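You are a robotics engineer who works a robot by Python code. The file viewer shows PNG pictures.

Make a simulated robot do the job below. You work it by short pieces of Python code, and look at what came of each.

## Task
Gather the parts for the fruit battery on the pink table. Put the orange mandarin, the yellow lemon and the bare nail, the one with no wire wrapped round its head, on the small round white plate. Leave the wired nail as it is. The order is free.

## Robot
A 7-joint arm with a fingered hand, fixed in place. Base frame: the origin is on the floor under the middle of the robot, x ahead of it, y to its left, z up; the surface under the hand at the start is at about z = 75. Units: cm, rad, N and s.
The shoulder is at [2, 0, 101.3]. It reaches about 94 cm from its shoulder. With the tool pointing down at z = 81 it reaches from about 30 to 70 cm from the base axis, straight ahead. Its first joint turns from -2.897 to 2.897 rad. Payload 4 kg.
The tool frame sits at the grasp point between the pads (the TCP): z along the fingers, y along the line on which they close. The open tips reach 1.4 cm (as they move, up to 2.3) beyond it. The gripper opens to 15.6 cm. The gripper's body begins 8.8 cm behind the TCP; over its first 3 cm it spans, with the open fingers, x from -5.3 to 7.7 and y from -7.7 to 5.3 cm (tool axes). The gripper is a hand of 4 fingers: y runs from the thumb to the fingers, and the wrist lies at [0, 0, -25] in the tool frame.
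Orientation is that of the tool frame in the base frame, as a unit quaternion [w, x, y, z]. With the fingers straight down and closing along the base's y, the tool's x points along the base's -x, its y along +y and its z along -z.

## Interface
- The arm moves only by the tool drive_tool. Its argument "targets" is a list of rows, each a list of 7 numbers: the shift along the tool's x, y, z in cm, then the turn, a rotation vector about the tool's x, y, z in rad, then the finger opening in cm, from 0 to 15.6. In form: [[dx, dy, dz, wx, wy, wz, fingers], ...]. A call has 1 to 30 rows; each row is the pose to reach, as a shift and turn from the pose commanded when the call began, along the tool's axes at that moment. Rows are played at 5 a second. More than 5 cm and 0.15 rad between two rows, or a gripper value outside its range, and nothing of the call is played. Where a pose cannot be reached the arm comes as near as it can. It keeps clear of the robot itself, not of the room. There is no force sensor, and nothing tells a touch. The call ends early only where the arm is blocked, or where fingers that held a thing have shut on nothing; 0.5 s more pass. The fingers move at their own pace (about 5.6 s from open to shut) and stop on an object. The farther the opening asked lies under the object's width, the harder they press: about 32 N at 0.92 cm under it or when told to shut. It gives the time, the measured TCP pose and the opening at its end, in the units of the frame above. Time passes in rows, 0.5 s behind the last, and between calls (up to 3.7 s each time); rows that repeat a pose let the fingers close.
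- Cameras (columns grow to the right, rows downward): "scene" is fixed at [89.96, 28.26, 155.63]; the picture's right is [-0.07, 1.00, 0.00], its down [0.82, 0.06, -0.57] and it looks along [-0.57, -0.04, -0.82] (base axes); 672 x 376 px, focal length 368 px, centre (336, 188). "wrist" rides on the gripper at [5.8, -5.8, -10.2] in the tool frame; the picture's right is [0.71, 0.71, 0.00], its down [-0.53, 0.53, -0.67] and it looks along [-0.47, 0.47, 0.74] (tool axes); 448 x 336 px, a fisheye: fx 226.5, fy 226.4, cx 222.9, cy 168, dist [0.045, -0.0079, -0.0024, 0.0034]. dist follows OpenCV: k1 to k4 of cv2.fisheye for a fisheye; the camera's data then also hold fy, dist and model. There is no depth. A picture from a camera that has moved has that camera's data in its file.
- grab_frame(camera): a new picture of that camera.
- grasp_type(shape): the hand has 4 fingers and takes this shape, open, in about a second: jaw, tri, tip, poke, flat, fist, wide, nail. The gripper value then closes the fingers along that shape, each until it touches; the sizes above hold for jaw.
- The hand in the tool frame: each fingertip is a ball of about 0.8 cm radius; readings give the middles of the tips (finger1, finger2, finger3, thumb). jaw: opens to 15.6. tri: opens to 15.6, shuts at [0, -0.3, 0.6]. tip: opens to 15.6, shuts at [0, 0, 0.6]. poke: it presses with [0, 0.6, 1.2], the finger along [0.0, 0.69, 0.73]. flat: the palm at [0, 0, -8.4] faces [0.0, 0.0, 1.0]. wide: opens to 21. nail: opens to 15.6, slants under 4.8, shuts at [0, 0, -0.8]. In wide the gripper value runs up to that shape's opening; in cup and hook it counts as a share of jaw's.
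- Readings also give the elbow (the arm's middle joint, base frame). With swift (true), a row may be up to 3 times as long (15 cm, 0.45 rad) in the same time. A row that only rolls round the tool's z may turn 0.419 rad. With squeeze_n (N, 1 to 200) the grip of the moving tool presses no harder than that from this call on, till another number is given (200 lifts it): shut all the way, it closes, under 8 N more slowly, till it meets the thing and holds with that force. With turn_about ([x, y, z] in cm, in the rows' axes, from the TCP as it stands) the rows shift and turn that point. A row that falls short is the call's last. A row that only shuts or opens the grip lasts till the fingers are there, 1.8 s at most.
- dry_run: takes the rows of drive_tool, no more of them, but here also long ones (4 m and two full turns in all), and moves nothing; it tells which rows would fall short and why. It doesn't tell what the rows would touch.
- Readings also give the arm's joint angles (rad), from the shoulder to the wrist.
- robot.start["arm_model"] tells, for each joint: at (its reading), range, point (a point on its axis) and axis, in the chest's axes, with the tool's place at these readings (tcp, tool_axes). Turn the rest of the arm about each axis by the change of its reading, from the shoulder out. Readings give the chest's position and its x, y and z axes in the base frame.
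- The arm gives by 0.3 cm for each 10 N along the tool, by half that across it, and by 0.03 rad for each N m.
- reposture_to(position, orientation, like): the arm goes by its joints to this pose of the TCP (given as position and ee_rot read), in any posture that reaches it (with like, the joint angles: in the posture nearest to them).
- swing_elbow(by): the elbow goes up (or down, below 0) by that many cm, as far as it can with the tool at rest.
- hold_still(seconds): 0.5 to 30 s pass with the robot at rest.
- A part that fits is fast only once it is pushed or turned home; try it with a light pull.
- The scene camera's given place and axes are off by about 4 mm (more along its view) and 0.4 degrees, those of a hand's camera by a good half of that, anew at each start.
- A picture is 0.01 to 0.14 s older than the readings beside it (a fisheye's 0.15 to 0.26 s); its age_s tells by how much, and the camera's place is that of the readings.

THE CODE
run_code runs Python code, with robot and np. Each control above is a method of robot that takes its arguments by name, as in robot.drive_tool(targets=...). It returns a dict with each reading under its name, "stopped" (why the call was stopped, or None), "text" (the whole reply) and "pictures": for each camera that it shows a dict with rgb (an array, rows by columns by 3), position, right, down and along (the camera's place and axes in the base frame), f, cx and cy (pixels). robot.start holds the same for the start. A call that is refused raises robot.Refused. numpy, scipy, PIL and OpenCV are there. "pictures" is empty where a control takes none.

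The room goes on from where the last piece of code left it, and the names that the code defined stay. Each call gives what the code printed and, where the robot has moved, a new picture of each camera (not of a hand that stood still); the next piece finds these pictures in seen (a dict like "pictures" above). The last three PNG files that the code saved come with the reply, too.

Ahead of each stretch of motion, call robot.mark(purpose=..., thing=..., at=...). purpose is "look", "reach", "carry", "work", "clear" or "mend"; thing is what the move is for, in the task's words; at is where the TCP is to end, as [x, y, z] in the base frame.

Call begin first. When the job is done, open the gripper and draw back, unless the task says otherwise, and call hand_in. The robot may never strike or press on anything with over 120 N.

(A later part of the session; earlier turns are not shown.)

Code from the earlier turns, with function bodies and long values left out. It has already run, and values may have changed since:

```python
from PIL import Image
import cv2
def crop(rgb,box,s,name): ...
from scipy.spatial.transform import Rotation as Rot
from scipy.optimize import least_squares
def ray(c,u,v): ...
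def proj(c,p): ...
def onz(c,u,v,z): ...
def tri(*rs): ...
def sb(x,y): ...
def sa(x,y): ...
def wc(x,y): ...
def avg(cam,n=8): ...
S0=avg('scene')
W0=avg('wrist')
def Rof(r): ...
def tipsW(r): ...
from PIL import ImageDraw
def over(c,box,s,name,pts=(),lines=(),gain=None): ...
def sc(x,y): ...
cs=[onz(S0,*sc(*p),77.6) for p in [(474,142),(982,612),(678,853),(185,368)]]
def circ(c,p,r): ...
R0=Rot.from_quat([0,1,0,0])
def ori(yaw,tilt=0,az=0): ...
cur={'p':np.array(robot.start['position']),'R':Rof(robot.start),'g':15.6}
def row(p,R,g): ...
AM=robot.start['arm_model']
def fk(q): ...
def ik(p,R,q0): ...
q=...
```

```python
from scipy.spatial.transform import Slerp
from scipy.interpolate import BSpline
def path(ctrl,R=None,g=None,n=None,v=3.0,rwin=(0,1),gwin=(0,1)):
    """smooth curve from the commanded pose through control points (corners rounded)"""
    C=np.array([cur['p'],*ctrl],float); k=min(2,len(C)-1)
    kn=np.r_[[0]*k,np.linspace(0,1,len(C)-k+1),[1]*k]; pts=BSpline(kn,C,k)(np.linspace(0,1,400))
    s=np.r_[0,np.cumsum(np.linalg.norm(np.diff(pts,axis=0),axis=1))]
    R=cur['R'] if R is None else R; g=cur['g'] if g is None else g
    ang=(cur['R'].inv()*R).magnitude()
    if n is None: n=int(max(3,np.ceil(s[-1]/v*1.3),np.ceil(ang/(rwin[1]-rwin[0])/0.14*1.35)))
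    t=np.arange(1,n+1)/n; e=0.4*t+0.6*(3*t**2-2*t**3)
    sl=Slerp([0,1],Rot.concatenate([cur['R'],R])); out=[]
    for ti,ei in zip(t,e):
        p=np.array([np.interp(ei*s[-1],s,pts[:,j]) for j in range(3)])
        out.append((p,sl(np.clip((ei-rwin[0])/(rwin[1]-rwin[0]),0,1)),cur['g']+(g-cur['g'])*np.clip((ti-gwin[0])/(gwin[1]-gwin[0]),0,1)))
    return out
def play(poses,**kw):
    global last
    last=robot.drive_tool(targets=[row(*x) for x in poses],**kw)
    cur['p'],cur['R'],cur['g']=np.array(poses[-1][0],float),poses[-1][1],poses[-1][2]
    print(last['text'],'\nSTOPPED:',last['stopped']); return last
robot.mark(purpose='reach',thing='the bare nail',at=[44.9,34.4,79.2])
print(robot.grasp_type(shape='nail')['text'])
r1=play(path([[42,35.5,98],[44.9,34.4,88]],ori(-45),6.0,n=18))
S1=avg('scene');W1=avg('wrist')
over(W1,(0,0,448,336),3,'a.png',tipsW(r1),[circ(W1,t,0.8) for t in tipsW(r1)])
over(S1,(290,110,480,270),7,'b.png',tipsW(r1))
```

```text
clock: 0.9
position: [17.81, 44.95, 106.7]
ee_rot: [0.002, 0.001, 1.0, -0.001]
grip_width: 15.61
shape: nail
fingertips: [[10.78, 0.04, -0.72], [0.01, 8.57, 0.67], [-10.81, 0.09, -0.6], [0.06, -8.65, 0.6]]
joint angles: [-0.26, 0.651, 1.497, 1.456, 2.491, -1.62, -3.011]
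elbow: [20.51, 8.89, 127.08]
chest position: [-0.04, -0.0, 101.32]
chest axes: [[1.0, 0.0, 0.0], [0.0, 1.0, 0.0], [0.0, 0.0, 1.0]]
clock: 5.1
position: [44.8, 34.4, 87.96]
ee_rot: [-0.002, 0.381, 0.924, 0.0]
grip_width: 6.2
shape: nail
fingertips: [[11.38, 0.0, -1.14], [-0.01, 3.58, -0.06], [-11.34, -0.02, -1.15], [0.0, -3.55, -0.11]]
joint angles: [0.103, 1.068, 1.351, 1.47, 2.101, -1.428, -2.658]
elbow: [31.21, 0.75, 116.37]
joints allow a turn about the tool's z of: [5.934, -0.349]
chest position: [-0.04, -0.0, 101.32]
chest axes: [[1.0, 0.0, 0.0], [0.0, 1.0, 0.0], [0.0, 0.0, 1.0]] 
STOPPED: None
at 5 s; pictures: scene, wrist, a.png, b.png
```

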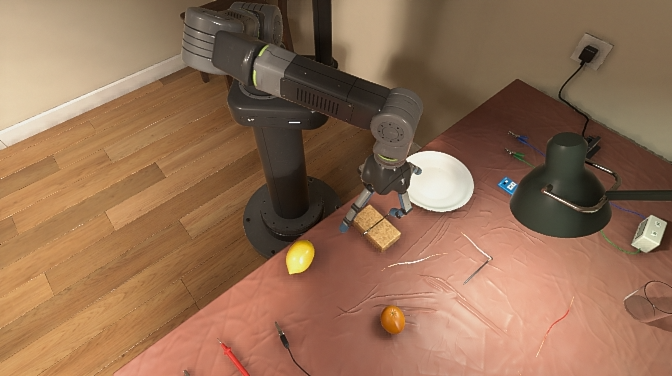

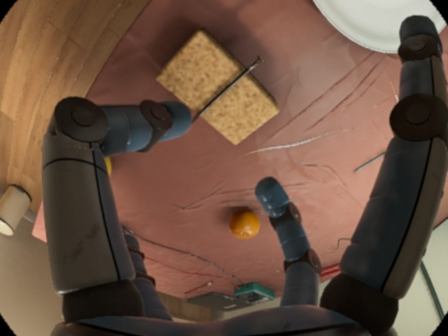

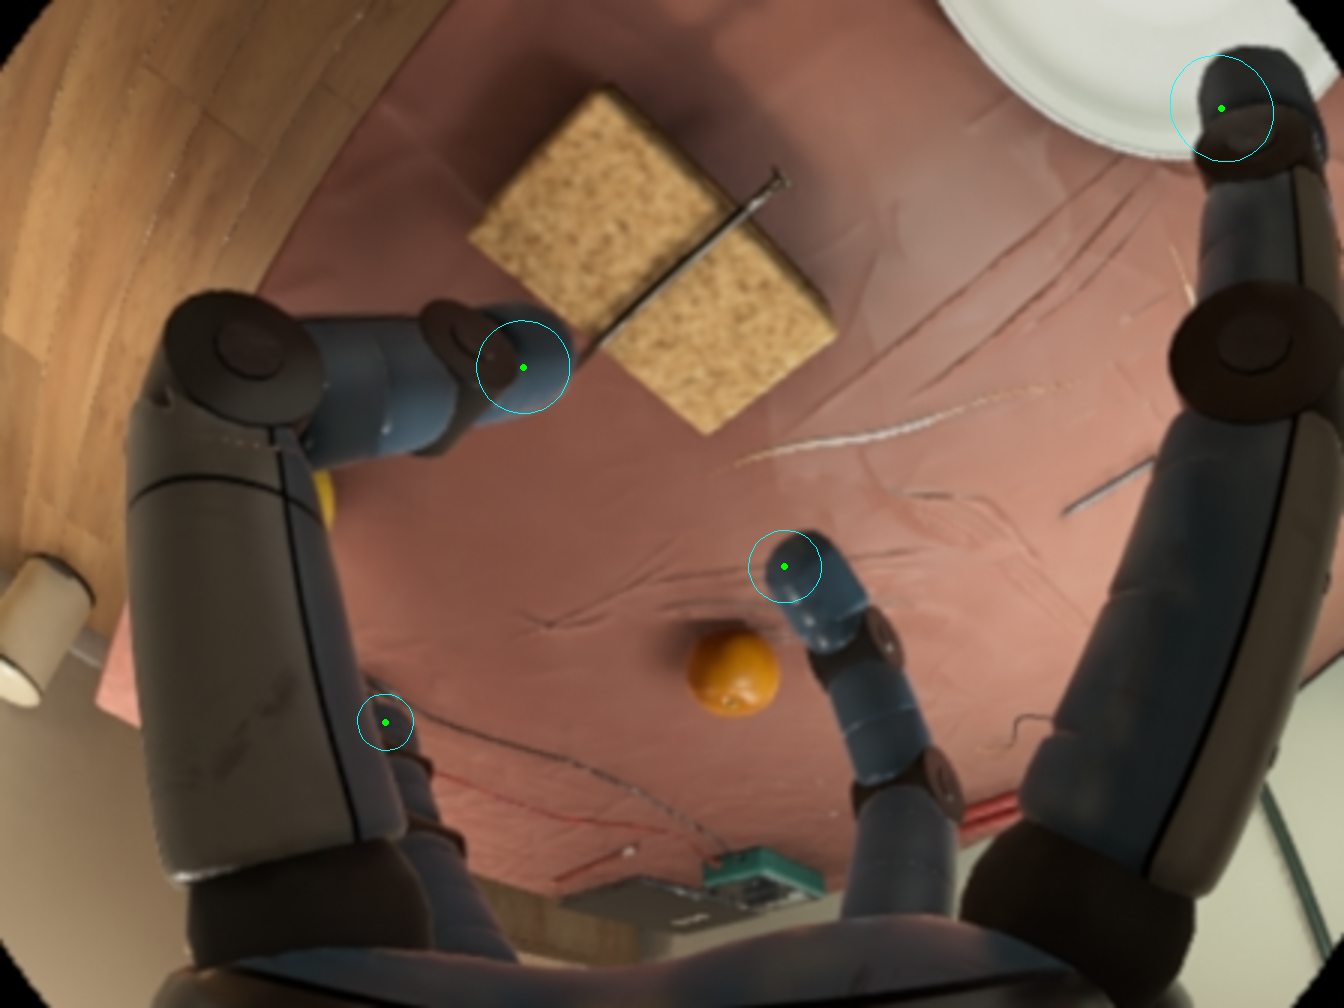

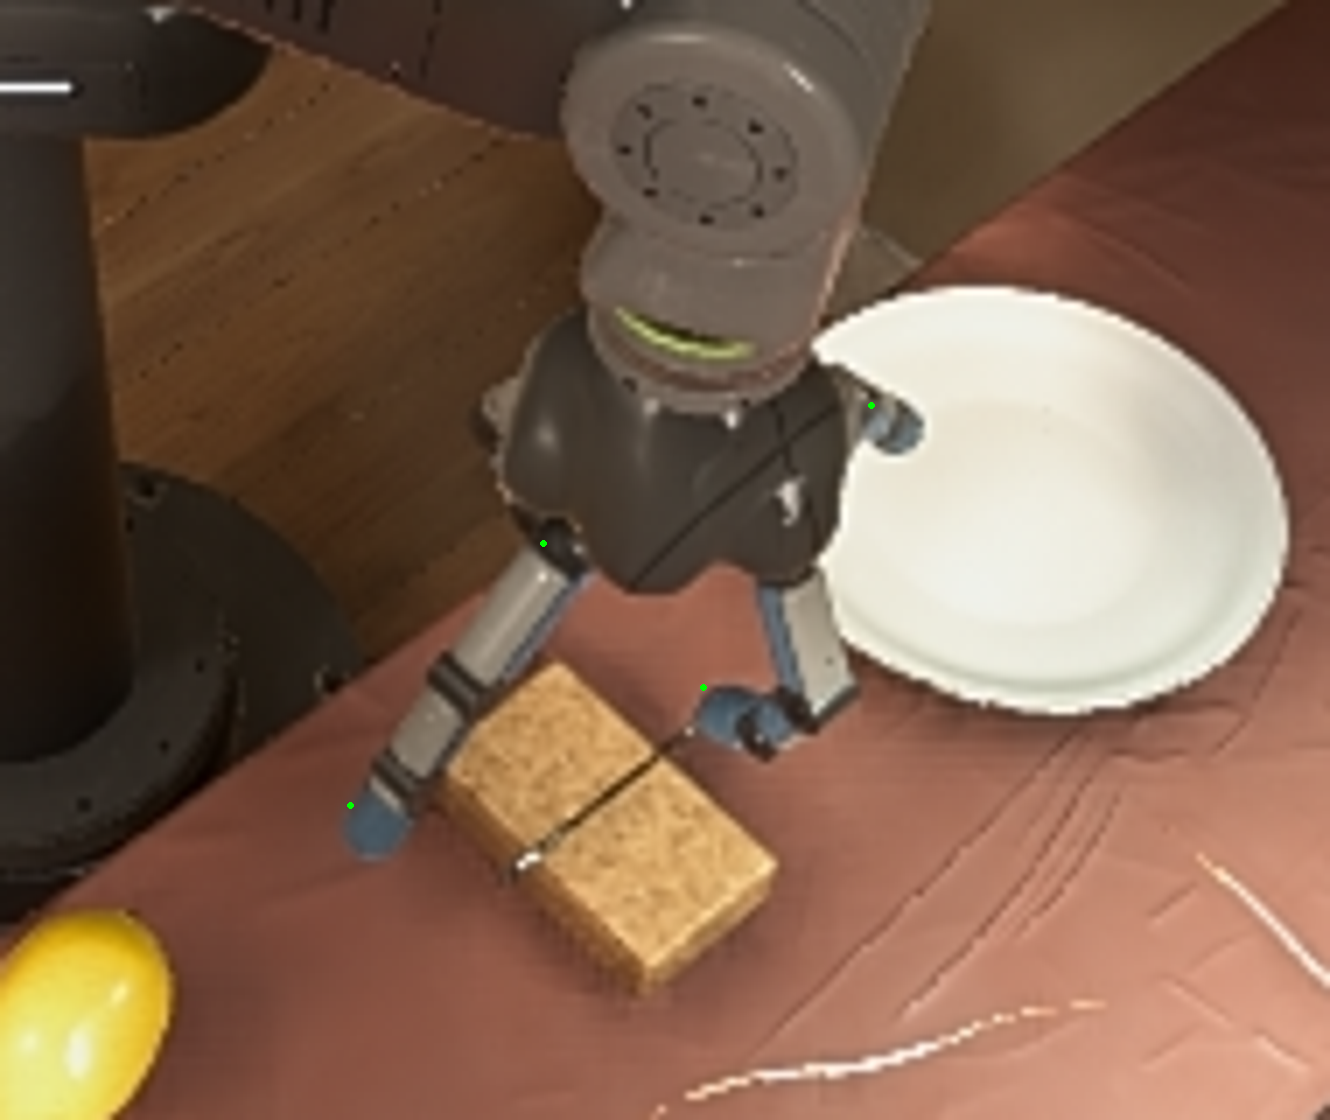

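```python
def s8(x,y): return (270+x/8,225+y/8)
def s7(x,y): return (290+x/7,110+y/7)
def s10(x,y): return (385+x/10,10+y/10)
cams={'S':S0,'W0':W0,'W1':W1}
obs={'A':{'S':sc(474,142),'W1':wc(602,88)},'B':{'S':sc(982,612),'W1':wc(837,334),'W0':wc(339,406)},'C':{'S':sc(678,853),'W1':wc(706,436)},'D':{'S':sc(185,368),'W1':wc(468,238)},
'head':{'S':sc(808,280),'W1':wc(779,180),'W0':wc(337,342)},'wt':{'S':sb(968,721),'W0':wc(431,548),'W1':wc(1064,515)},'wh':{'S':sb(1103,594),'W0':wc(532,551)},
'we':{'S':sb(957,461),'W0':wc(529,468),'W1':wc(1171,243)},'wl':{'S':sb(556,655),'W1':wc(712,473)},'wr':{'S':sb(888,567),'W1':wc(1073,383),'W0':wc(411,470)},'X':{'S':s8(612,697),'W1':wc(549,627)},
'stem':{'S':s8(985,707),'W1':wc(733,701)},'blue':{'S':sb(1180,185),'W0':wc(816,448)},'green':{'S':sa(1012,299),'W0':wc(937,383)}}
T0=tipsW(robot.start);T1=tipsW(r1)
known=[('S',T0[0],s10(505,245),.5),('S',T0[1],s10(936,480),.5),('S',T0[2],s10(574,718),.5),('S',T0[3],s10(141,449),.5),('S',T1[0],s7(897,428),.7),('S',T1[1],s7(724,714),.7),('S',T1[2],s7(374,829),.7),
('W0',T0[3],wc(298,161),2),('W0',T0[0],wc(1060,167),2),('W0',T0[2],wc(445,644),1.5),('W0',T0[1],wc(908,644),1.5),('W1',T1[3],wc(520,360),2),('W1',T1[1],wc(805,571),1.5),('W1',T1[0],wc(1255,100),2.5)]
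def adj(c,a):
    M=np.array([c['right'],c['down'],c['along']]).T; M2=M@Rot.from_rotvec(a[3:6]).as_matrix(); d=dict(c)
    d['position']=c['position']+M@a[:3]; d['right'],d['down'],d['along']=M2.T; return d
def BA():
    global aS,aW,PT
    names=list(obs); p0=[tri(*[ray(cams[k],*u) for k,u in obs[n].items()])[0] for n in names]
    wn=[k for k in cams if k!='S']
    def f(x,show=False):
        ex=x[12+3*len(names):].reshape(-1,6)
        C={k:adj(c,x[:6] if k=='S' else x[6:12]+ex[wn.index(k)]) for k,c in cams.items()}
        r=[x[:3]/.5,x[3:6]/.007,x[6:9]/.3,x[9:12]/.005,(ex[:,:3]/.04).ravel(),(ex[:,3:]/.0015).ravel()]
        for i,n in enumerate(names):
            p=x[12+3*i:15+3*i]; e=[proj(C[k],p)-u for k,u in obs[n].items()]; r+=[a/.6 for a in e]
            if show: print(n,p,np.array(e).ravel())
        for k,p,u,s in known:
            r.append((proj(C[k],p)-u)/s)
            if show: print(k,r[-1]*s,end='; ')
        return np.concatenate(r)
    s=least_squares(f,np.r_[np.zeros(12),np.ravel(p0),np.zeros(6*len(wn))],loss='soft_l1'); f(s.x,True); aS,aW=s.x[:6],s.x[6:12]
    PT={n:s.x[12+3*i:15+3*i] for i,n in enumerate(names)}
    print('\n',aS[:3],np.degrees(aS[3:]),aW[:3],np.degrees(aW[3:]))
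BA()
over(W1,(145,20,295,155),8,'a.png')
```

```text
A [39.24 32.36 78.06] [ 0.8   0.12 -0.16 -0.03]
B [46.95 39.78 77.88] [-0.48  0.28  0.62 -0.04 -0.95 -0.38]
C [51.14 35.51 77.92] [ 0.45  0.01 -0.18 -0.01]
D [43.57 28.05 77.88] [ 0.7   0.22 -0.2  -0.04]
head [41.73 37.27 78.54] [-0.09  0.19  0.16 -0.08 -0.36 -0.08]
wt [57.42 53.88 75.32] [ 0.03  0.06 -0.35  0.24  0.06 -0.23]
wh [50.78 60.78 75.4 ] [-0.43  0.1   0.36  0.36]
we [43.5  54.81 74.17] [-2.13  0.1   0.72 -2.82  0.32  0.62]
wl [55.37 36.03 74.83] [ 2.51  0.01 -0.4  -0.02]
wr [49.91 51.07 75.3 ] [ 0.08 -0.52 -1.29  0.02 12.12  5.63]
X [65.56 27.87 75.37] [-0.66 -0.11  0.42  0.03]
stem [66.35 37.47 79.46] [-0.19  0.01  0.14  0.01]
blue [26.2  68.97 75.5 ] [ 0.13 -0.06 -0.09 -0.09]
green [15.93 70.91 75.15] [-0.24  0.13  0.16  0.15]
S [ 0.1  -0.33]; S [-0.24  0.24]; S [-0.17 -0.03]; S [ 0.14 -0.37]; S [ 0.05 -0.08]; S [ 0.63 -0.26]; S [0.   0.27]; W0 [ 0.12 -0.5 ]; W0 [-0.77 -0.07]; W0 [ 0.18 -1.03]; W0 [-1.08 -2.01]; W1 [2.78 1.78]; W1 [-2.06  0.51]; W1 [ 0.22 -0.04]; 
 [-0.03 -0.2   0.34] [ 0.39 -0.48  0.07] [-0.21 -0.1   0.55] [0.03 0.05 0.04]
at 5 s; pictures: a.png
```

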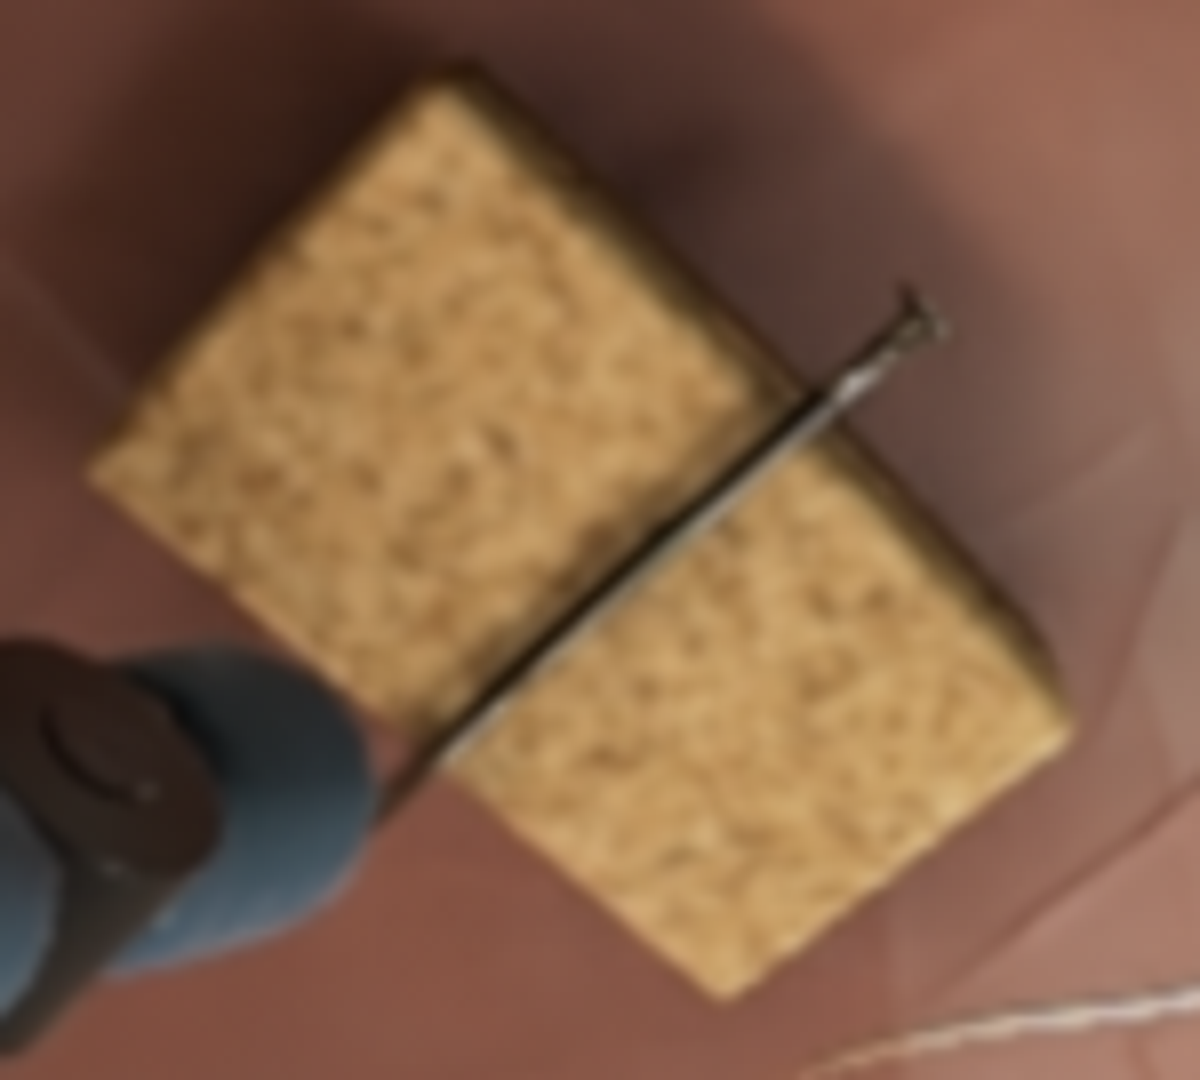

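```python
del obs['we'],obs['wl']; del obs['wr']['W0']
Wc=adj(W1,aW);Sc=adj(S0,aS)
def w8(x,y): return (145+x/8,20+y/8)
for z in (78.1,78.4): print(onz(Wc,*w8(925,315),z),onz(Wc,*w8(432,762),z),onz(Sc,*sc(808,280),z),onz(Sc,*sc(355,648),z))
r2=play(path([[44.9,34.2,80.6]],ori(-45),1.6,n=9))
S2=avg('scene');W2=avg('wrist');Wc=adj(W2,aW)
over(Wc,(100,40,340,240),5,'a.png',tipsW(r2),[circ(Wc,t,0.8) for t in tipsW(r2)])
over(adj(S2,aS),(310,150,450,280),8,'b.png',tipsW(r2))
```

```text
[41.76 37.4  78.1 ] [47.34 31.86 78.1 ] [41.41 37.34 78.1 ] [48.26 30.63 78.1 ]
[41.68 37.35 78.4 ] [47.18 31.9  78.4 ] [41.59 37.31 78.4 ] [48.43 30.62 78.4 ]
clock: 7.5
position: [44.84, 34.26, 80.52]
ee_rot: [-0.002, 0.381, 0.924, 0.001]
grip_width: 1.62
shape: nail
fingertips: [[11.21, 0.08, -0.91], [0.0, 1.07, -0.99], [-11.21, 0.03, -0.9], [-0.05, -1.63, -0.96]]
joint angles: [0.094, 1.154, 1.264, 1.531, 2.019, -1.307, -2.621]
elbow: [32.21, 0.5, 113.32]
joints allow a turn about the tool's z of: [5.934, -0.349]
chest position: [-0.04, -0.0, 101.32]
chest axes: [[1.0, 0.0, 0.0], [0.0, 1.0, 0.0], [0.0, 0.0, 1.0]] 
STOPPED: None
at 8 s; pictures: scene, wrist, a.png, b.png
```

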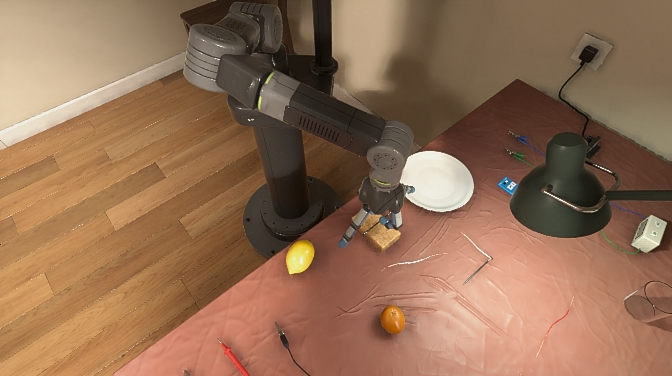

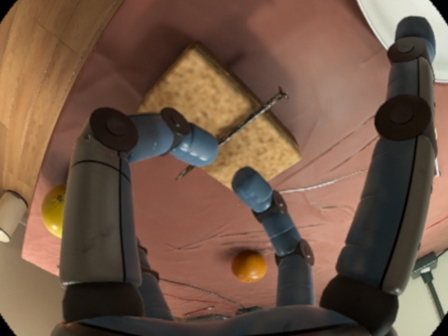

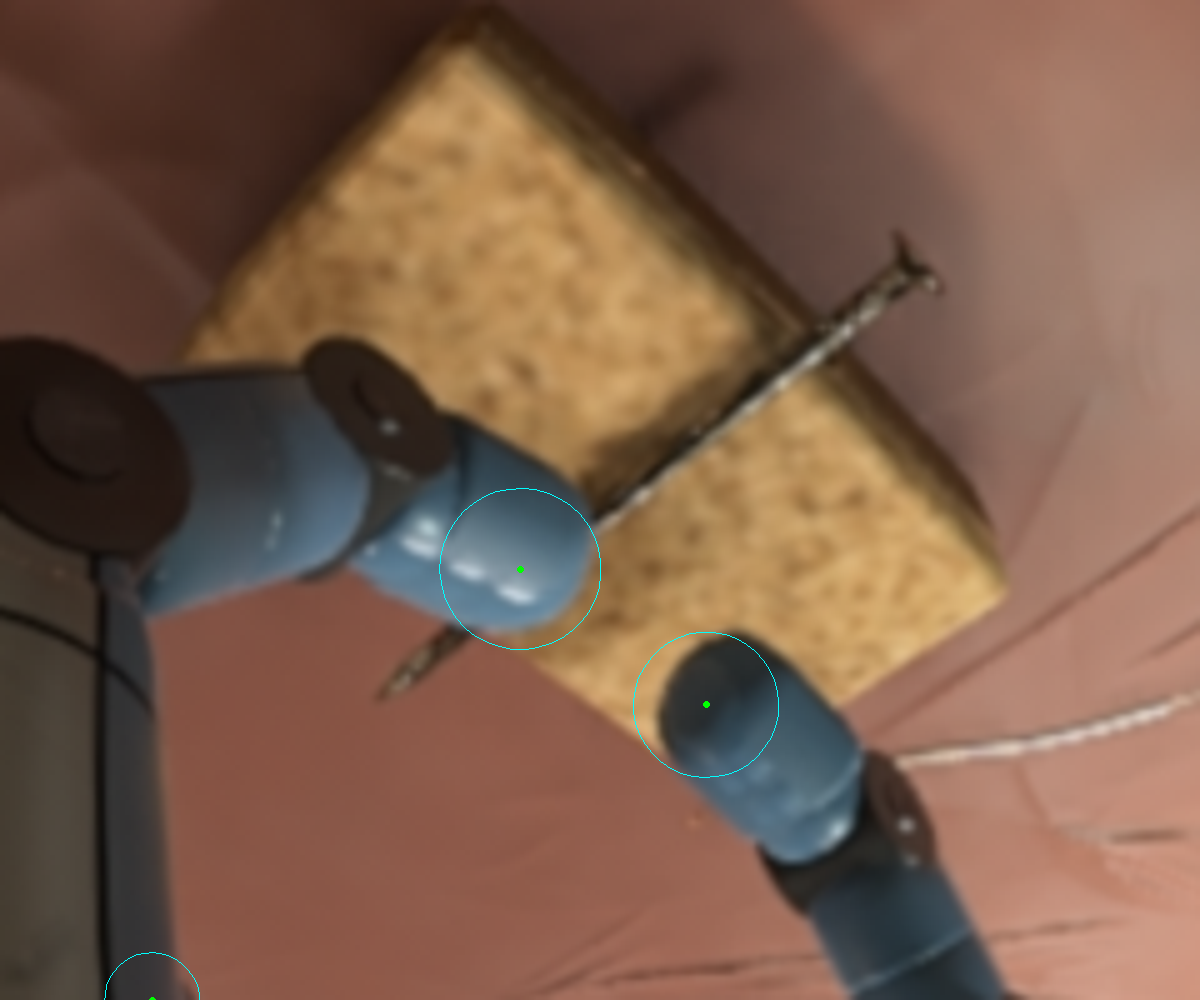

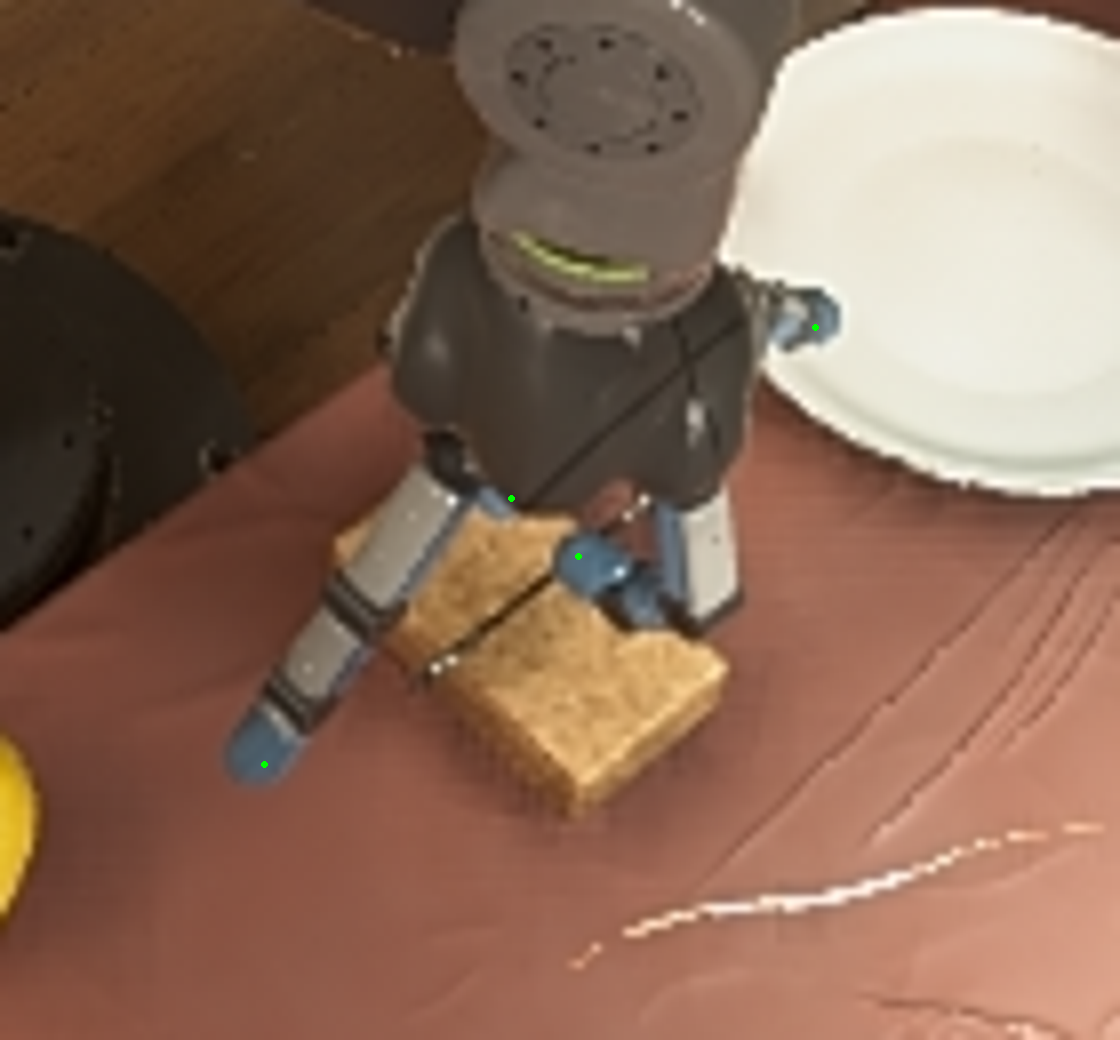

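```python
def w5(x,y): return (100+x/5,40+y/5)
g=robot.grab_frame(camera='wrist'); print(g['text'])
cams['W2']=W2
obs['head']['W2']=w5(917,265); obs['head']['W1']=w8(927,314)
obs['A']['W2']=w5(455,43);obs['A']['W1']=w8(437,80)
obs['B']['W2']=w5(1008,592);obs['B']['W1']=w8(1075,733)
obs['C']['W1']=w8(722,1003);obs['D']['W1']=w8(85,475)
obs['tip']={'S':sc(355,648),'W2':w5(378,700)}
BA()
Wc=adj(W2,aW)
for z in (78.0,78.2,78.4): a,b=onz(Wc,*w5(917,265),z),onz(Wc,*w5(378,700),z); print(a,b,(a+b)/2,np.degrees(np.arctan2(*(b-a)[[1,0]])))
# cork height by texture match between the two wrist views
from scipy.ndimage import map_coordinates,gaussian_filter
ctr=(PT['A']+PT['B']+PT['C']+PT['D'])/4
def patch(c,z,u0,u1,v0,v1):
    U,V=np.meshgrid(np.arange(u0,u1,.04),np.arange(v0,v1,.04)); p=np.stack([ctr[0]+(U-V)*.7071,ctr[1]+(U+V)*.7071,U*0+z],-1)
    uv=proj(c,p)-.5; im=map_coordinates(c['rgb'].astype(float).mean(2),[uv[...,1],uv[...,0]],order=3); return gaussian_filter(im,2)-gaussian_filter(im,10)
for z in np.arange(77.3,78.7,.1):
    print(round(z,1),[round(np.corrcoef(patch(adj(W1,aW),z,*b).ravel(),patch(Wc,z,*b).ravel())[0,1],2) for b in [(-4.8,-1.2,-.5,2.5),(1,4.8,-.5,2.5)]])
```

```text
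taken
A [39.32 32.31 78.18] [ 0.56  0.04  0.04  0.28 -0.11 -0.17]
B [46.97 39.81 77.83] [-0.41  0.43  0.41 -0.23 -0.73 -0.42  0.05  0.13]
C [51.15 35.52 77.9 ] [ 0.43  0.01 -0.17 -0.01]
D [43.59 28.03 77.88] [ 0.6   0.2  -0.18 -0.03]
head [41.65 37.35 78.55] [ 0.22 -0.14  0.08 -0.07  0.17 -0.11 -0.13  0.11]
wt [57.43 53.91 75.29] [-0.02  0.05 -0.19  0.16  0.06 -0.14]
wh [50.81 60.8  75.41] [-0.5   0.11  0.41  0.41]
wr [49.93 51.27 75.2 ] [ 0.74 -0.3  -0.35  0.02]
X [65.58 27.89 75.35] [-0.55 -0.1   0.36  0.02]
stem [66.36 37.49 79.43] [-0.11  0.    0.08  0.01]
blue [26.23 69.   75.49] [ 0.03 -0.02 -0.03 -0.03]
green [15.96 70.93 75.12] [-0.34  0.17  0.22  0.21]
tip [48.5  30.52 78.55] [-0.4  -0.1   0.11  0.01]
S [ 0.06 -0.32]; S [-0.3  0.3]; S [-0.19  0.06]; S [ 0.13 -0.33]; S [-0.   -0.08]; S [ 0.61 -0.26]; S [0.04 0.29]; W0 [ 0.04 -0.65]; W0 [-0.37 -0.14]; W0 [ 0.2  -0.98]; W0 [-0.9  -1.91]; W1 [2.44 1.84]; W1 [-2.22  0.76]; W1 [0.64 0.08]; 
 [-0.1 -0.3  0.3] [ 0.32 -0.43  0.07] [-0.21 -0.11  0.57] [0.01 0.04 0.  ]
[41.87 37.53 78.  ] [49.04 30.37 78.  ] [45.45 33.95 78.  ] -44.99419893679074
[41.79 37.47 78.2 ] [48.84 30.42 78.2 ] [45.31 33.95 78.2 ] -44.99419893679073
[41.71 37.41 78.4 ] [48.64 30.48 78.4 ] [45.17 33.95 78.4 ] -44.99419893679074
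77.3 [np.float64(0.65), np.float64(0.3)]
77.4 [np.float64(0.69), np.float64(0.31)]
77.5 [np.float64(0.74), np.float64(0.29)]
77.6 [np.float64(0.76), np.float64(0.27)]
77.7 [np.float64(0.76), np.float64(0.26)]
77.8 [np.float64(0.7), np.float64(0.28)]
77.9 [np.float64(0.61), np.float64(0.3)]
78.0 [np.float64(0.51), np.float64(0.32)]
78.1 [np.float64(0.44), np.float64(0.33)]
78.2 [np.float64(0.39), np.float64(0.34)]
78.3 [np.float64(0.36), np.float64(0.34)]
78.4 [np.float64(0.34), np.float64(0.32)]
78.5 [np.float64(0.32), np.float64(0.29)]
78.6 [np.float64(0.29), np.float64(0.23)]
78.7 [np.float64(0.26), np.float64(0.15)]
at 8 s; pictures: none, as the robot has not moved
```

```python
def rect(c,z,r=6.5,st=.025):
    U,V=np.meshgrid(np.arange(-r,r,st),np.arange(-r,r,st)); p=np.stack([ctr[0]+(U+V)*.7071,ctr[1]+(U-V)*.7071,U*0+z],-1)
    uv=(proj(c,p)-.5).astype(np.float32); return cv2.remap(c['rgb'],uv[...,0],uv[...,1],cv2.INTER_CUBIC)
Sc=adj(S0,aS);W1c=adj(W1,aW)
Image.fromarray(np.vstack([np.hstack([rect(c,z) for c in (Sc,W1c,Wc)]) for z in (77.8,78.3)])).save('a.png')
U=lambda p:((p-ctr)[:2]@[.7071,.7071])
print('head',U(PT['head']),'tip',U(PT['tip']),'shadow table',onz(Wc,*w5(705,72),75),U(onz(Wc,*w5(705,72),75)),'shadow cork',[U(onz(Wc,*w5(655,425),z)) for z in (77.8,78.2)])
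for z in (78,78.2,78.4,78.6): print(z,U(onz(Wc,*w5(700,440),z)),U(onz(W1c,*w8(640,570),z)),U(onz(Sc,*sc(600,450),z)))
print(U(tipsW(r2)[1]),U(tipsW(r2)[3]))
```

```text
head -0.11751617547893486 tip -0.10923587436372939 shadow table [40.4  35.18 75.  ] -2.5400913200131305 shadow cork [np.float64(-0.2704271008029429), np.float64(-0.4528711359377201)]
78 0.19895785997435103 0.05904080460807329 -0.2560704844208394
78.2 0.09860677820197308 -0.001151362153508572 -0.18520661101913322
78.4 -0.0017443035703997233 -0.061343528915090456 -0.11434273761742203
78.6 -0.10209538534277257 -0.12153569567666232 -0.043478864215715805
1.0171057258293008 -1.6826848245389865
at 8 s; pictures: a.png
```

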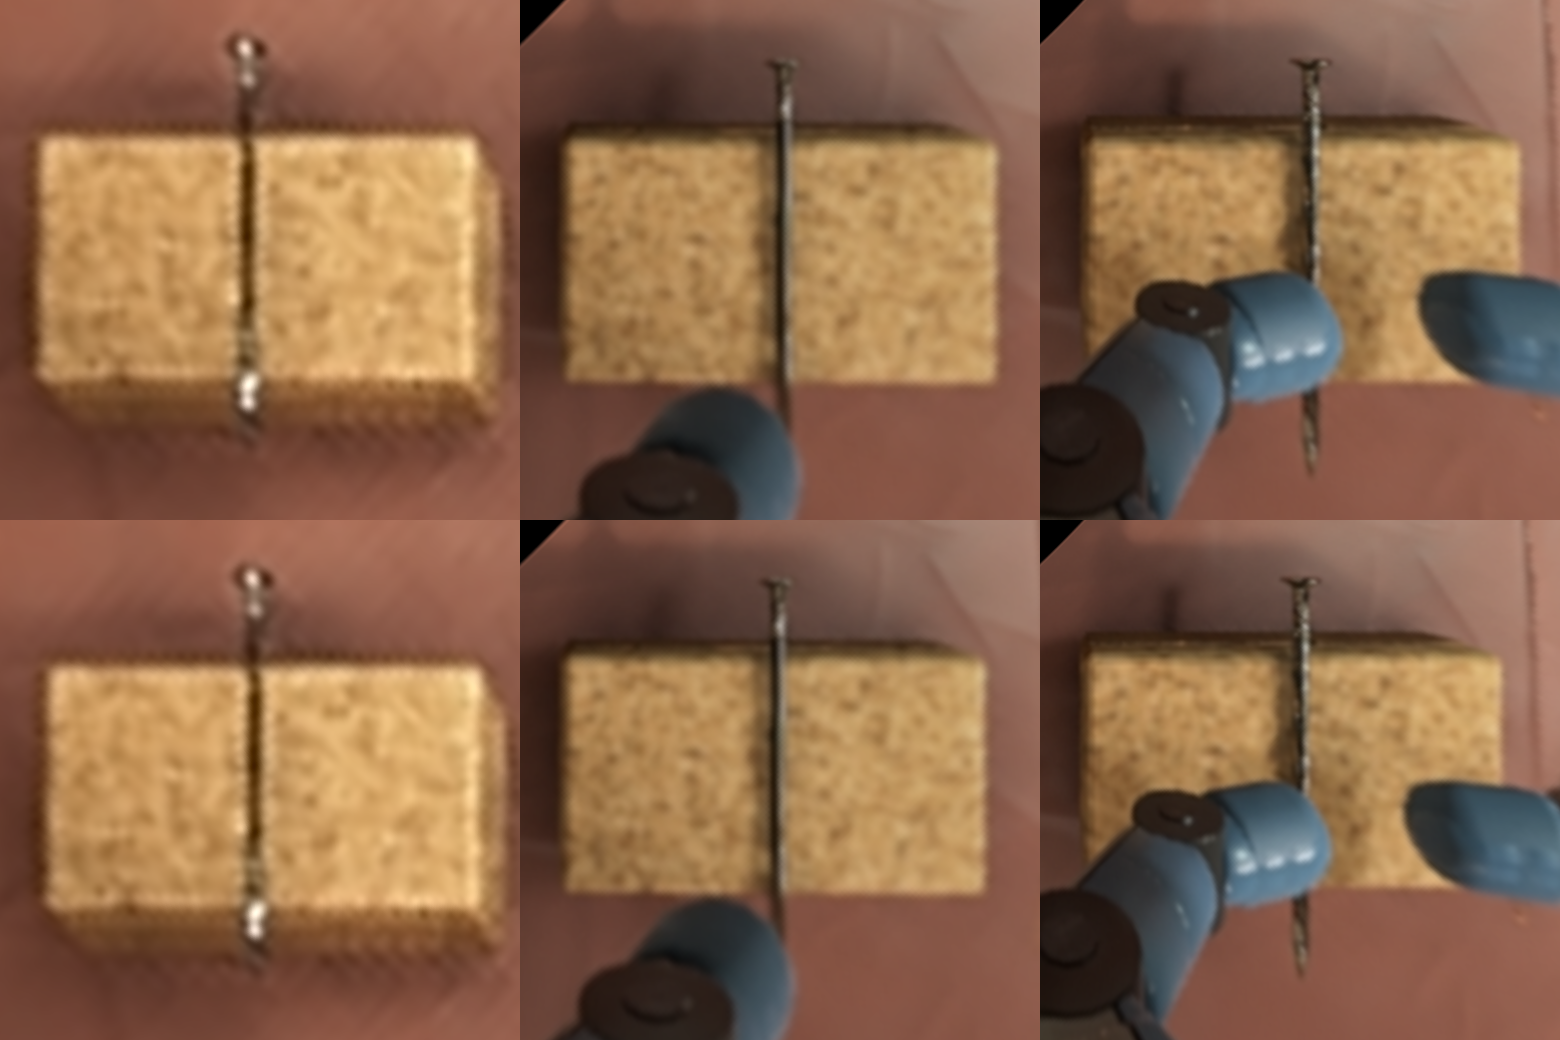

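```python
robot.mark(purpose='reach',thing='the bare nail',at=[45.15,34.14,77.85])
r3=play(path([[45.15,34.14,79.8],[45.15,34.14,77.85]],ori(-45),2.0,n=5,gwin=(0,.2)))
S3=avg('scene');W3=avg('wrist');Wc=adj(W3,aW)
over(Wc,(120,60,340,240),6,'a.png',[*tipsW(r3),PT['head'],PT['tip']])
over(adj(S3,aS),(320,170,440,280),9,'b.png',tipsW(r3))
print([U(t) for t in tipsW(r3)],tipsW(r3))
```

```text
clock: 8.8
position: [45.05, 34.13, 77.91]
ee_rot: [-0.002, 0.381, 0.924, 0.001]
grip_width: 1.95
shape: nail
fingertips: [[11.21, 0.08, -0.91], [0.01, 1.69, -0.82], [-11.21, 0.03, -0.9], [0.01, -1.85, -0.83]]
joint angles: [0.084, 1.189, 1.229, 1.527, 1.988, -1.271, -2.618]
elbow: [32.85, 1.09, 112.41]
joints allow a turn about the tool's z of: [5.934, -0.349]
chest position: [-0.05, -0.0, 101.32]
chest axes: [[1.0, 0.0, 0.0001], [0.0, 1.0, 0.0], [-0.0001, 0.0, 1.0]] 
STOPPED: None
[np.float64(0.04778353815673884), np.float64(1.6936852205887567), np.float64(0.06964661243332665), np.float64(-1.8462655775937233)] [[37.16 42.08 78.87]
 [46.24 35.33 78.73]
 [53.03 26.25 78.76]
 [43.74 32.82 78.74]]
at 9 s; pictures: scene, wrist, a.png, b.png
```

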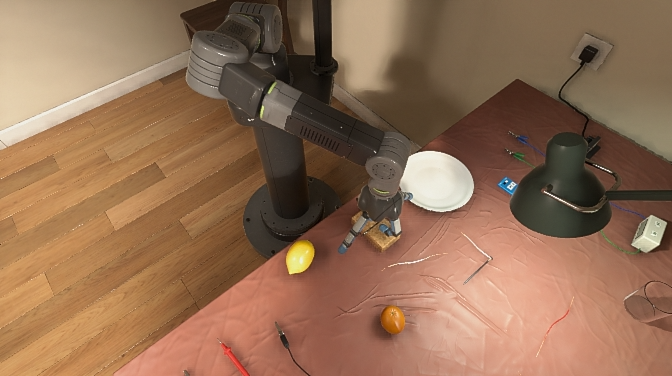

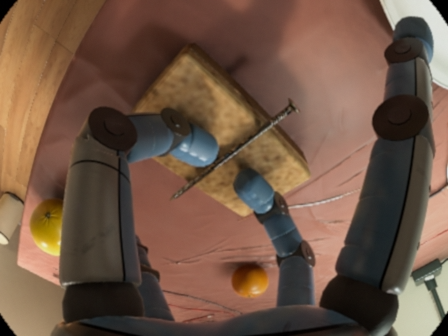

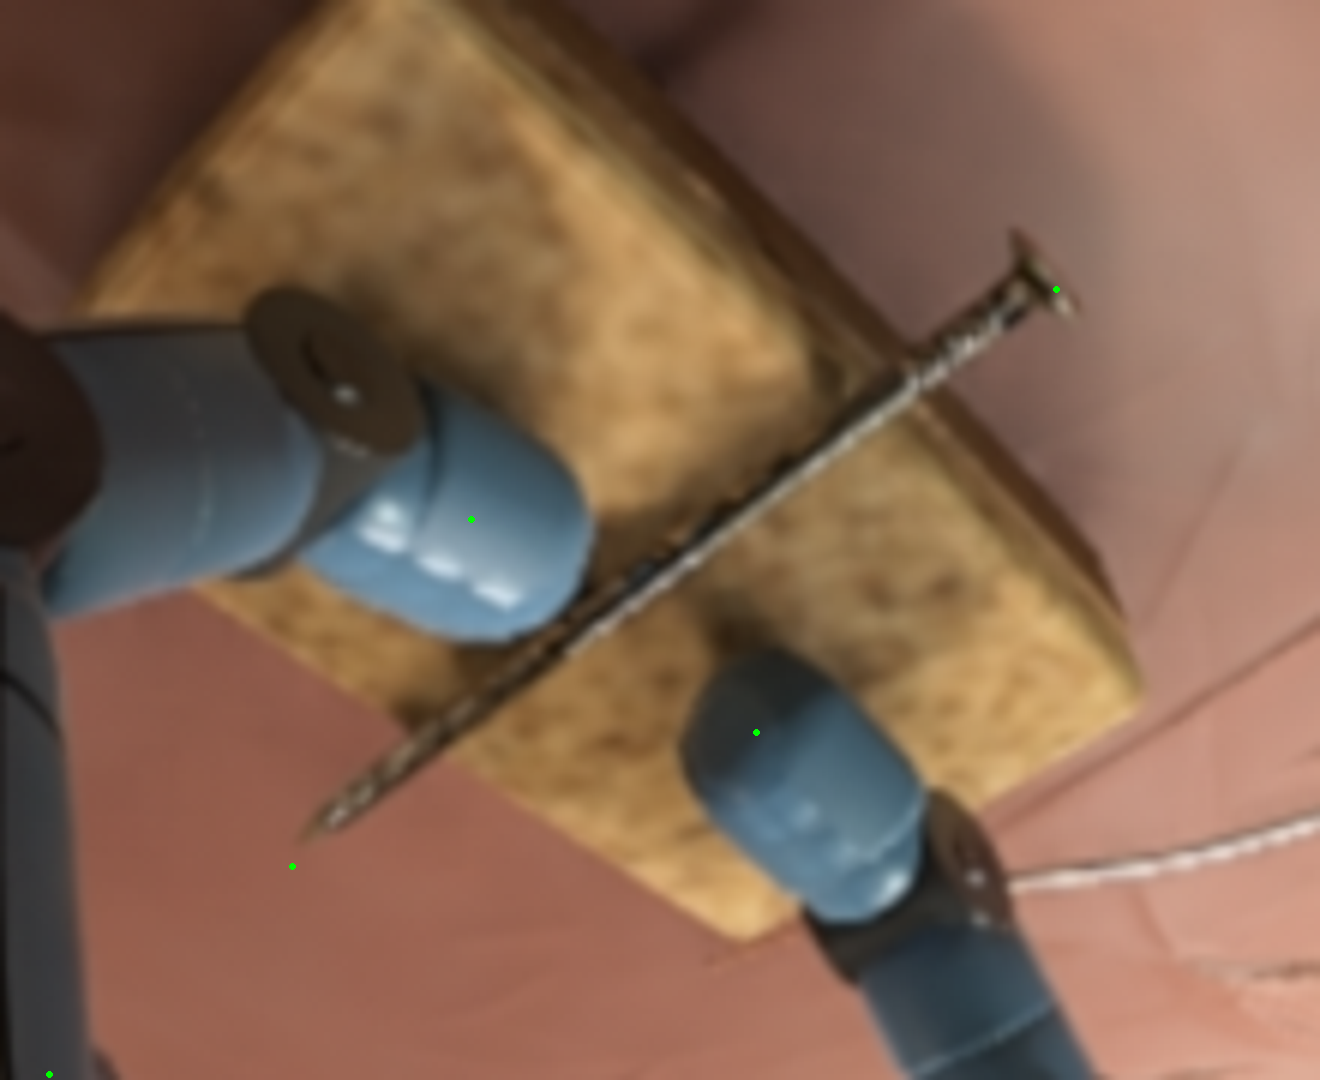

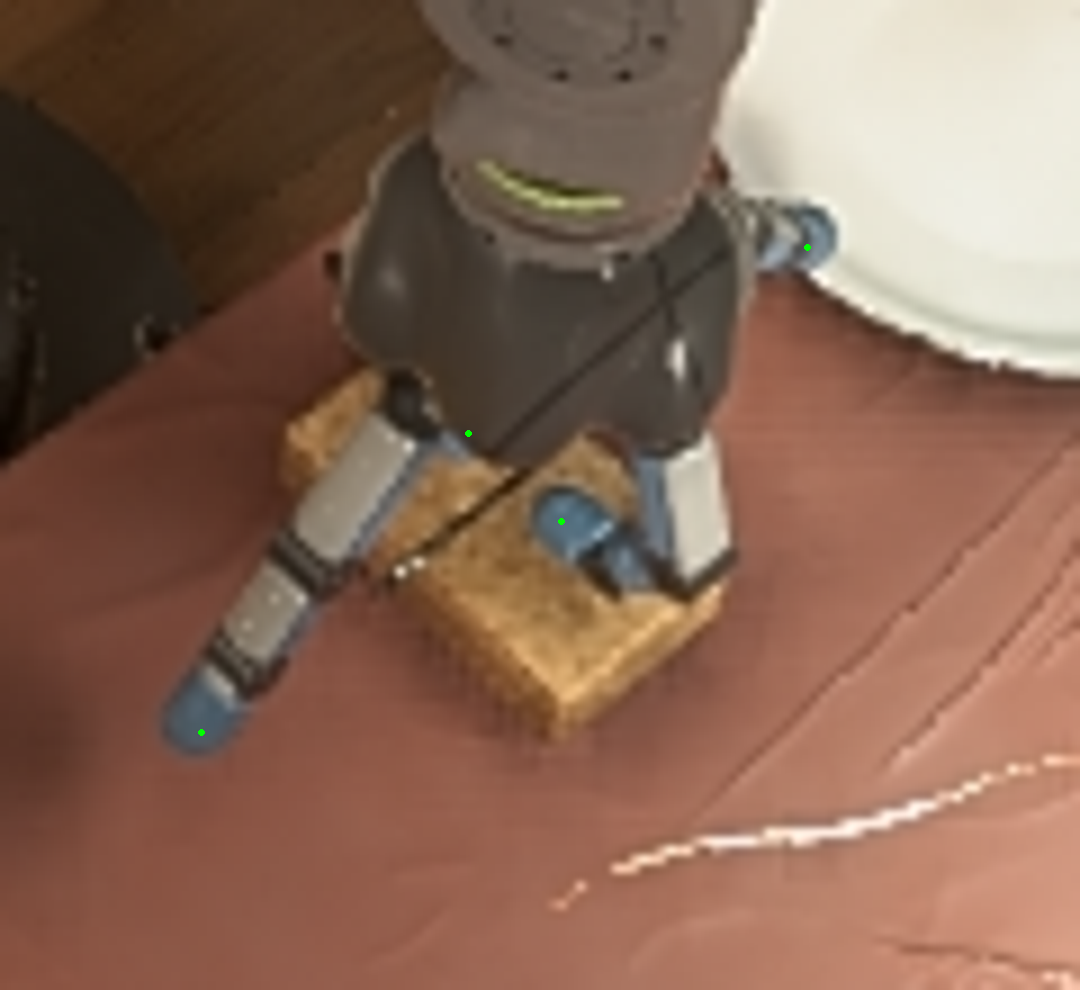

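```python
def w6(x,y): return (120+x/6,60+y/6)
cams['W3']=W3
obs['head']['W3']=w6(1042,272);obs['tip']['W3']=w6(302,840);obs['B']['W3']=w6(1143,702);obs['C']['W3']=w6(742,945)
BA()
Wc=adj(W3,aW)
print(W2['position'],W3['position'],W1['position'])
for z in np.arange(77.2,78.3,.1):
    print(round(z,1),[round(np.corrcoef(patch(adj(k,aW),z,*b).ravel(),patch(Wc,z,*b).ravel())[0,1],2) for k in (W1,W2) for b in [(-4.8,-1.2,.8,2.5),(1,4.8,1,2.5)]])
print(onz(Wc,*w6(735,625),77.8),onz(Wc,*w6(735,625),77.6))
```

```text
A [39.31 32.28 78.05] [ 0.44  0.03 -0.05  0.23 -0.05 -0.14]
B [47.04 39.82 77.69] [-0.47  0.67  0.14 -0.17 -0.65 -0.43 -0.32  0.11  0.67 -0.01]
C [51.19 35.59 77.79] [ 0.69  0.09  0.47 -0.21 -0.55  0.12]
D [43.6  27.99 77.78] [ 0.47  0.17 -0.16 -0.03]
head [41.68 37.35 78.4 ] [ 0.14  0.   -0.19 -0.03  0.32 -0.26 -0.57  0.12  0.53  0.  ]
wt [57.47 53.97 75.21] [-0.    0.01 -0.12  0.28 -0.02 -0.16]
wh [50.85 60.86 75.31] [-0.56  0.11  0.45  0.45]
wr [49.96 51.35 75.11] [ 0.84 -0.32 -0.37  0.02]
X [65.66 27.87 75.27] [-0.6  -0.1   0.39  0.03]
stem [66.43 37.51 79.37] [-0.13  0.01  0.1   0.01]
blue [26.21 69.08 75.38] [ 0.04 -0.02 -0.03 -0.03]
green [15.91 71.02 75.  ] [-0.3   0.16  0.2   0.19]
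tip [48.53 30.55 78.36] [-0.3   0.13  1.13 -0.88 -0.54  0.63]
S [ 0.08 -0.36]; S [-0.34  0.3 ]; S [-0.22  0.07]; S [ 0.18 -0.35]; S [-0.04 -0.23]; S [ 0.6  -0.47]; S [0.11 0.05]; W0 [ 0.3  -0.53]; W0 [-0.82 -0.03]; W0 [ 0.21 -1.04]; W0 [-1.09 -2.03]; W1 [2.75 1.9 ]; W1 [-2.17  0.75]; W1 [0.27 0.37]; 
 [-0.12 -0.39  0.15] [ 0.23 -0.44  0.06] [-0.22 -0.09  0.54] [0.06 0.07 0.02]
[36.49 34.16 90.78] [36.85 34.17 88.18] [36.47 34.36 98.09]
77.2 [np.float64(0.41), np.float64(0.45), np.float64(0.67), np.float64(0.79)]
77.3 [np.float64(0.45), np.float64(0.58), np.float64(0.65), np.float64(0.74)]
77.4 [np.float64(0.48), np.float64(0.7), np.float64(0.63), np.float64(0.69)]
77.5 [np.float64(0.5), np.float64(0.78), np.float64(0.61), np.float64(0.65)]
77.6 [np.float64(0.51), np.float64(0.83), np.float64(0.58), np.float64(0.61)]
77.7 [np.float64(0.51), np.float64(0.83), np.float64(0.54), np.float64(0.57)]
77.8 [np.float64(0.49), np.float64(0.79), np.float64(0.5), np.float64(0.53)]
77.9 [np.float64(0.46), np.float64(0.71), np.float64(0.46), np.float64(0.48)]
78.0 [np.float64(0.43), np.float64(0.6), np.float64(0.44), np.float64(0.43)]
78.1 [np.float64(0.4), np.float64(0.49), np.float64(0.44), np.float64(0.38)]
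78.2 [np.float64(0.38), np.float64(0.36), np.float64(0.44), np.float64(0.33)]
[45.71 35.16 77.8 ] [45.88 35.19 77.6 ]
at 9 s; pictures: none, as the robot has not moved
```

```python
robot.mark(purpose='reach',thing='the bare nail',at=[45.15,34.14,77.55])
p=np.array([45.15,34.14,77.55])
r4=play([(p,ori(-45),2.0),(p,ori(-45),0)],squeeze_n=5)
W4=avg('wrist');Wc=adj(W4,aW)
over(Wc,(120,60,340,240),6,'a.png',[*tipsW(r4)])
```

```text
clock: 10.7
position: [45.14, 34.31, 77.92]
ee_rot: [0.0, 0.381, 0.925, 0.002]
grip_width: 0.26
shape: nail
fingertips: [[10.51, 0.07, -0.31], [-0.01, 0.67, -0.82], [-10.5, 0.02, -0.34], [0.06, -0.8, -1.04]]
joint angles: [0.08, 1.192, 1.227, 1.525, 1.984, -1.267, -2.618]
elbow: [32.97, 0.81, 112.25]
joints allow a turn about the tool's z of: [5.934, -0.349]
chest position: [-0.05, -0.01, 101.32]
chest axes: [[1.0, 0.0, 0.0001], [0.0, 1.0, 0.0001], [-0.0001, -0.0001, 1.0]] 
STOPPED: None
at 11 s; pictures: scene, wrist, a.png
```

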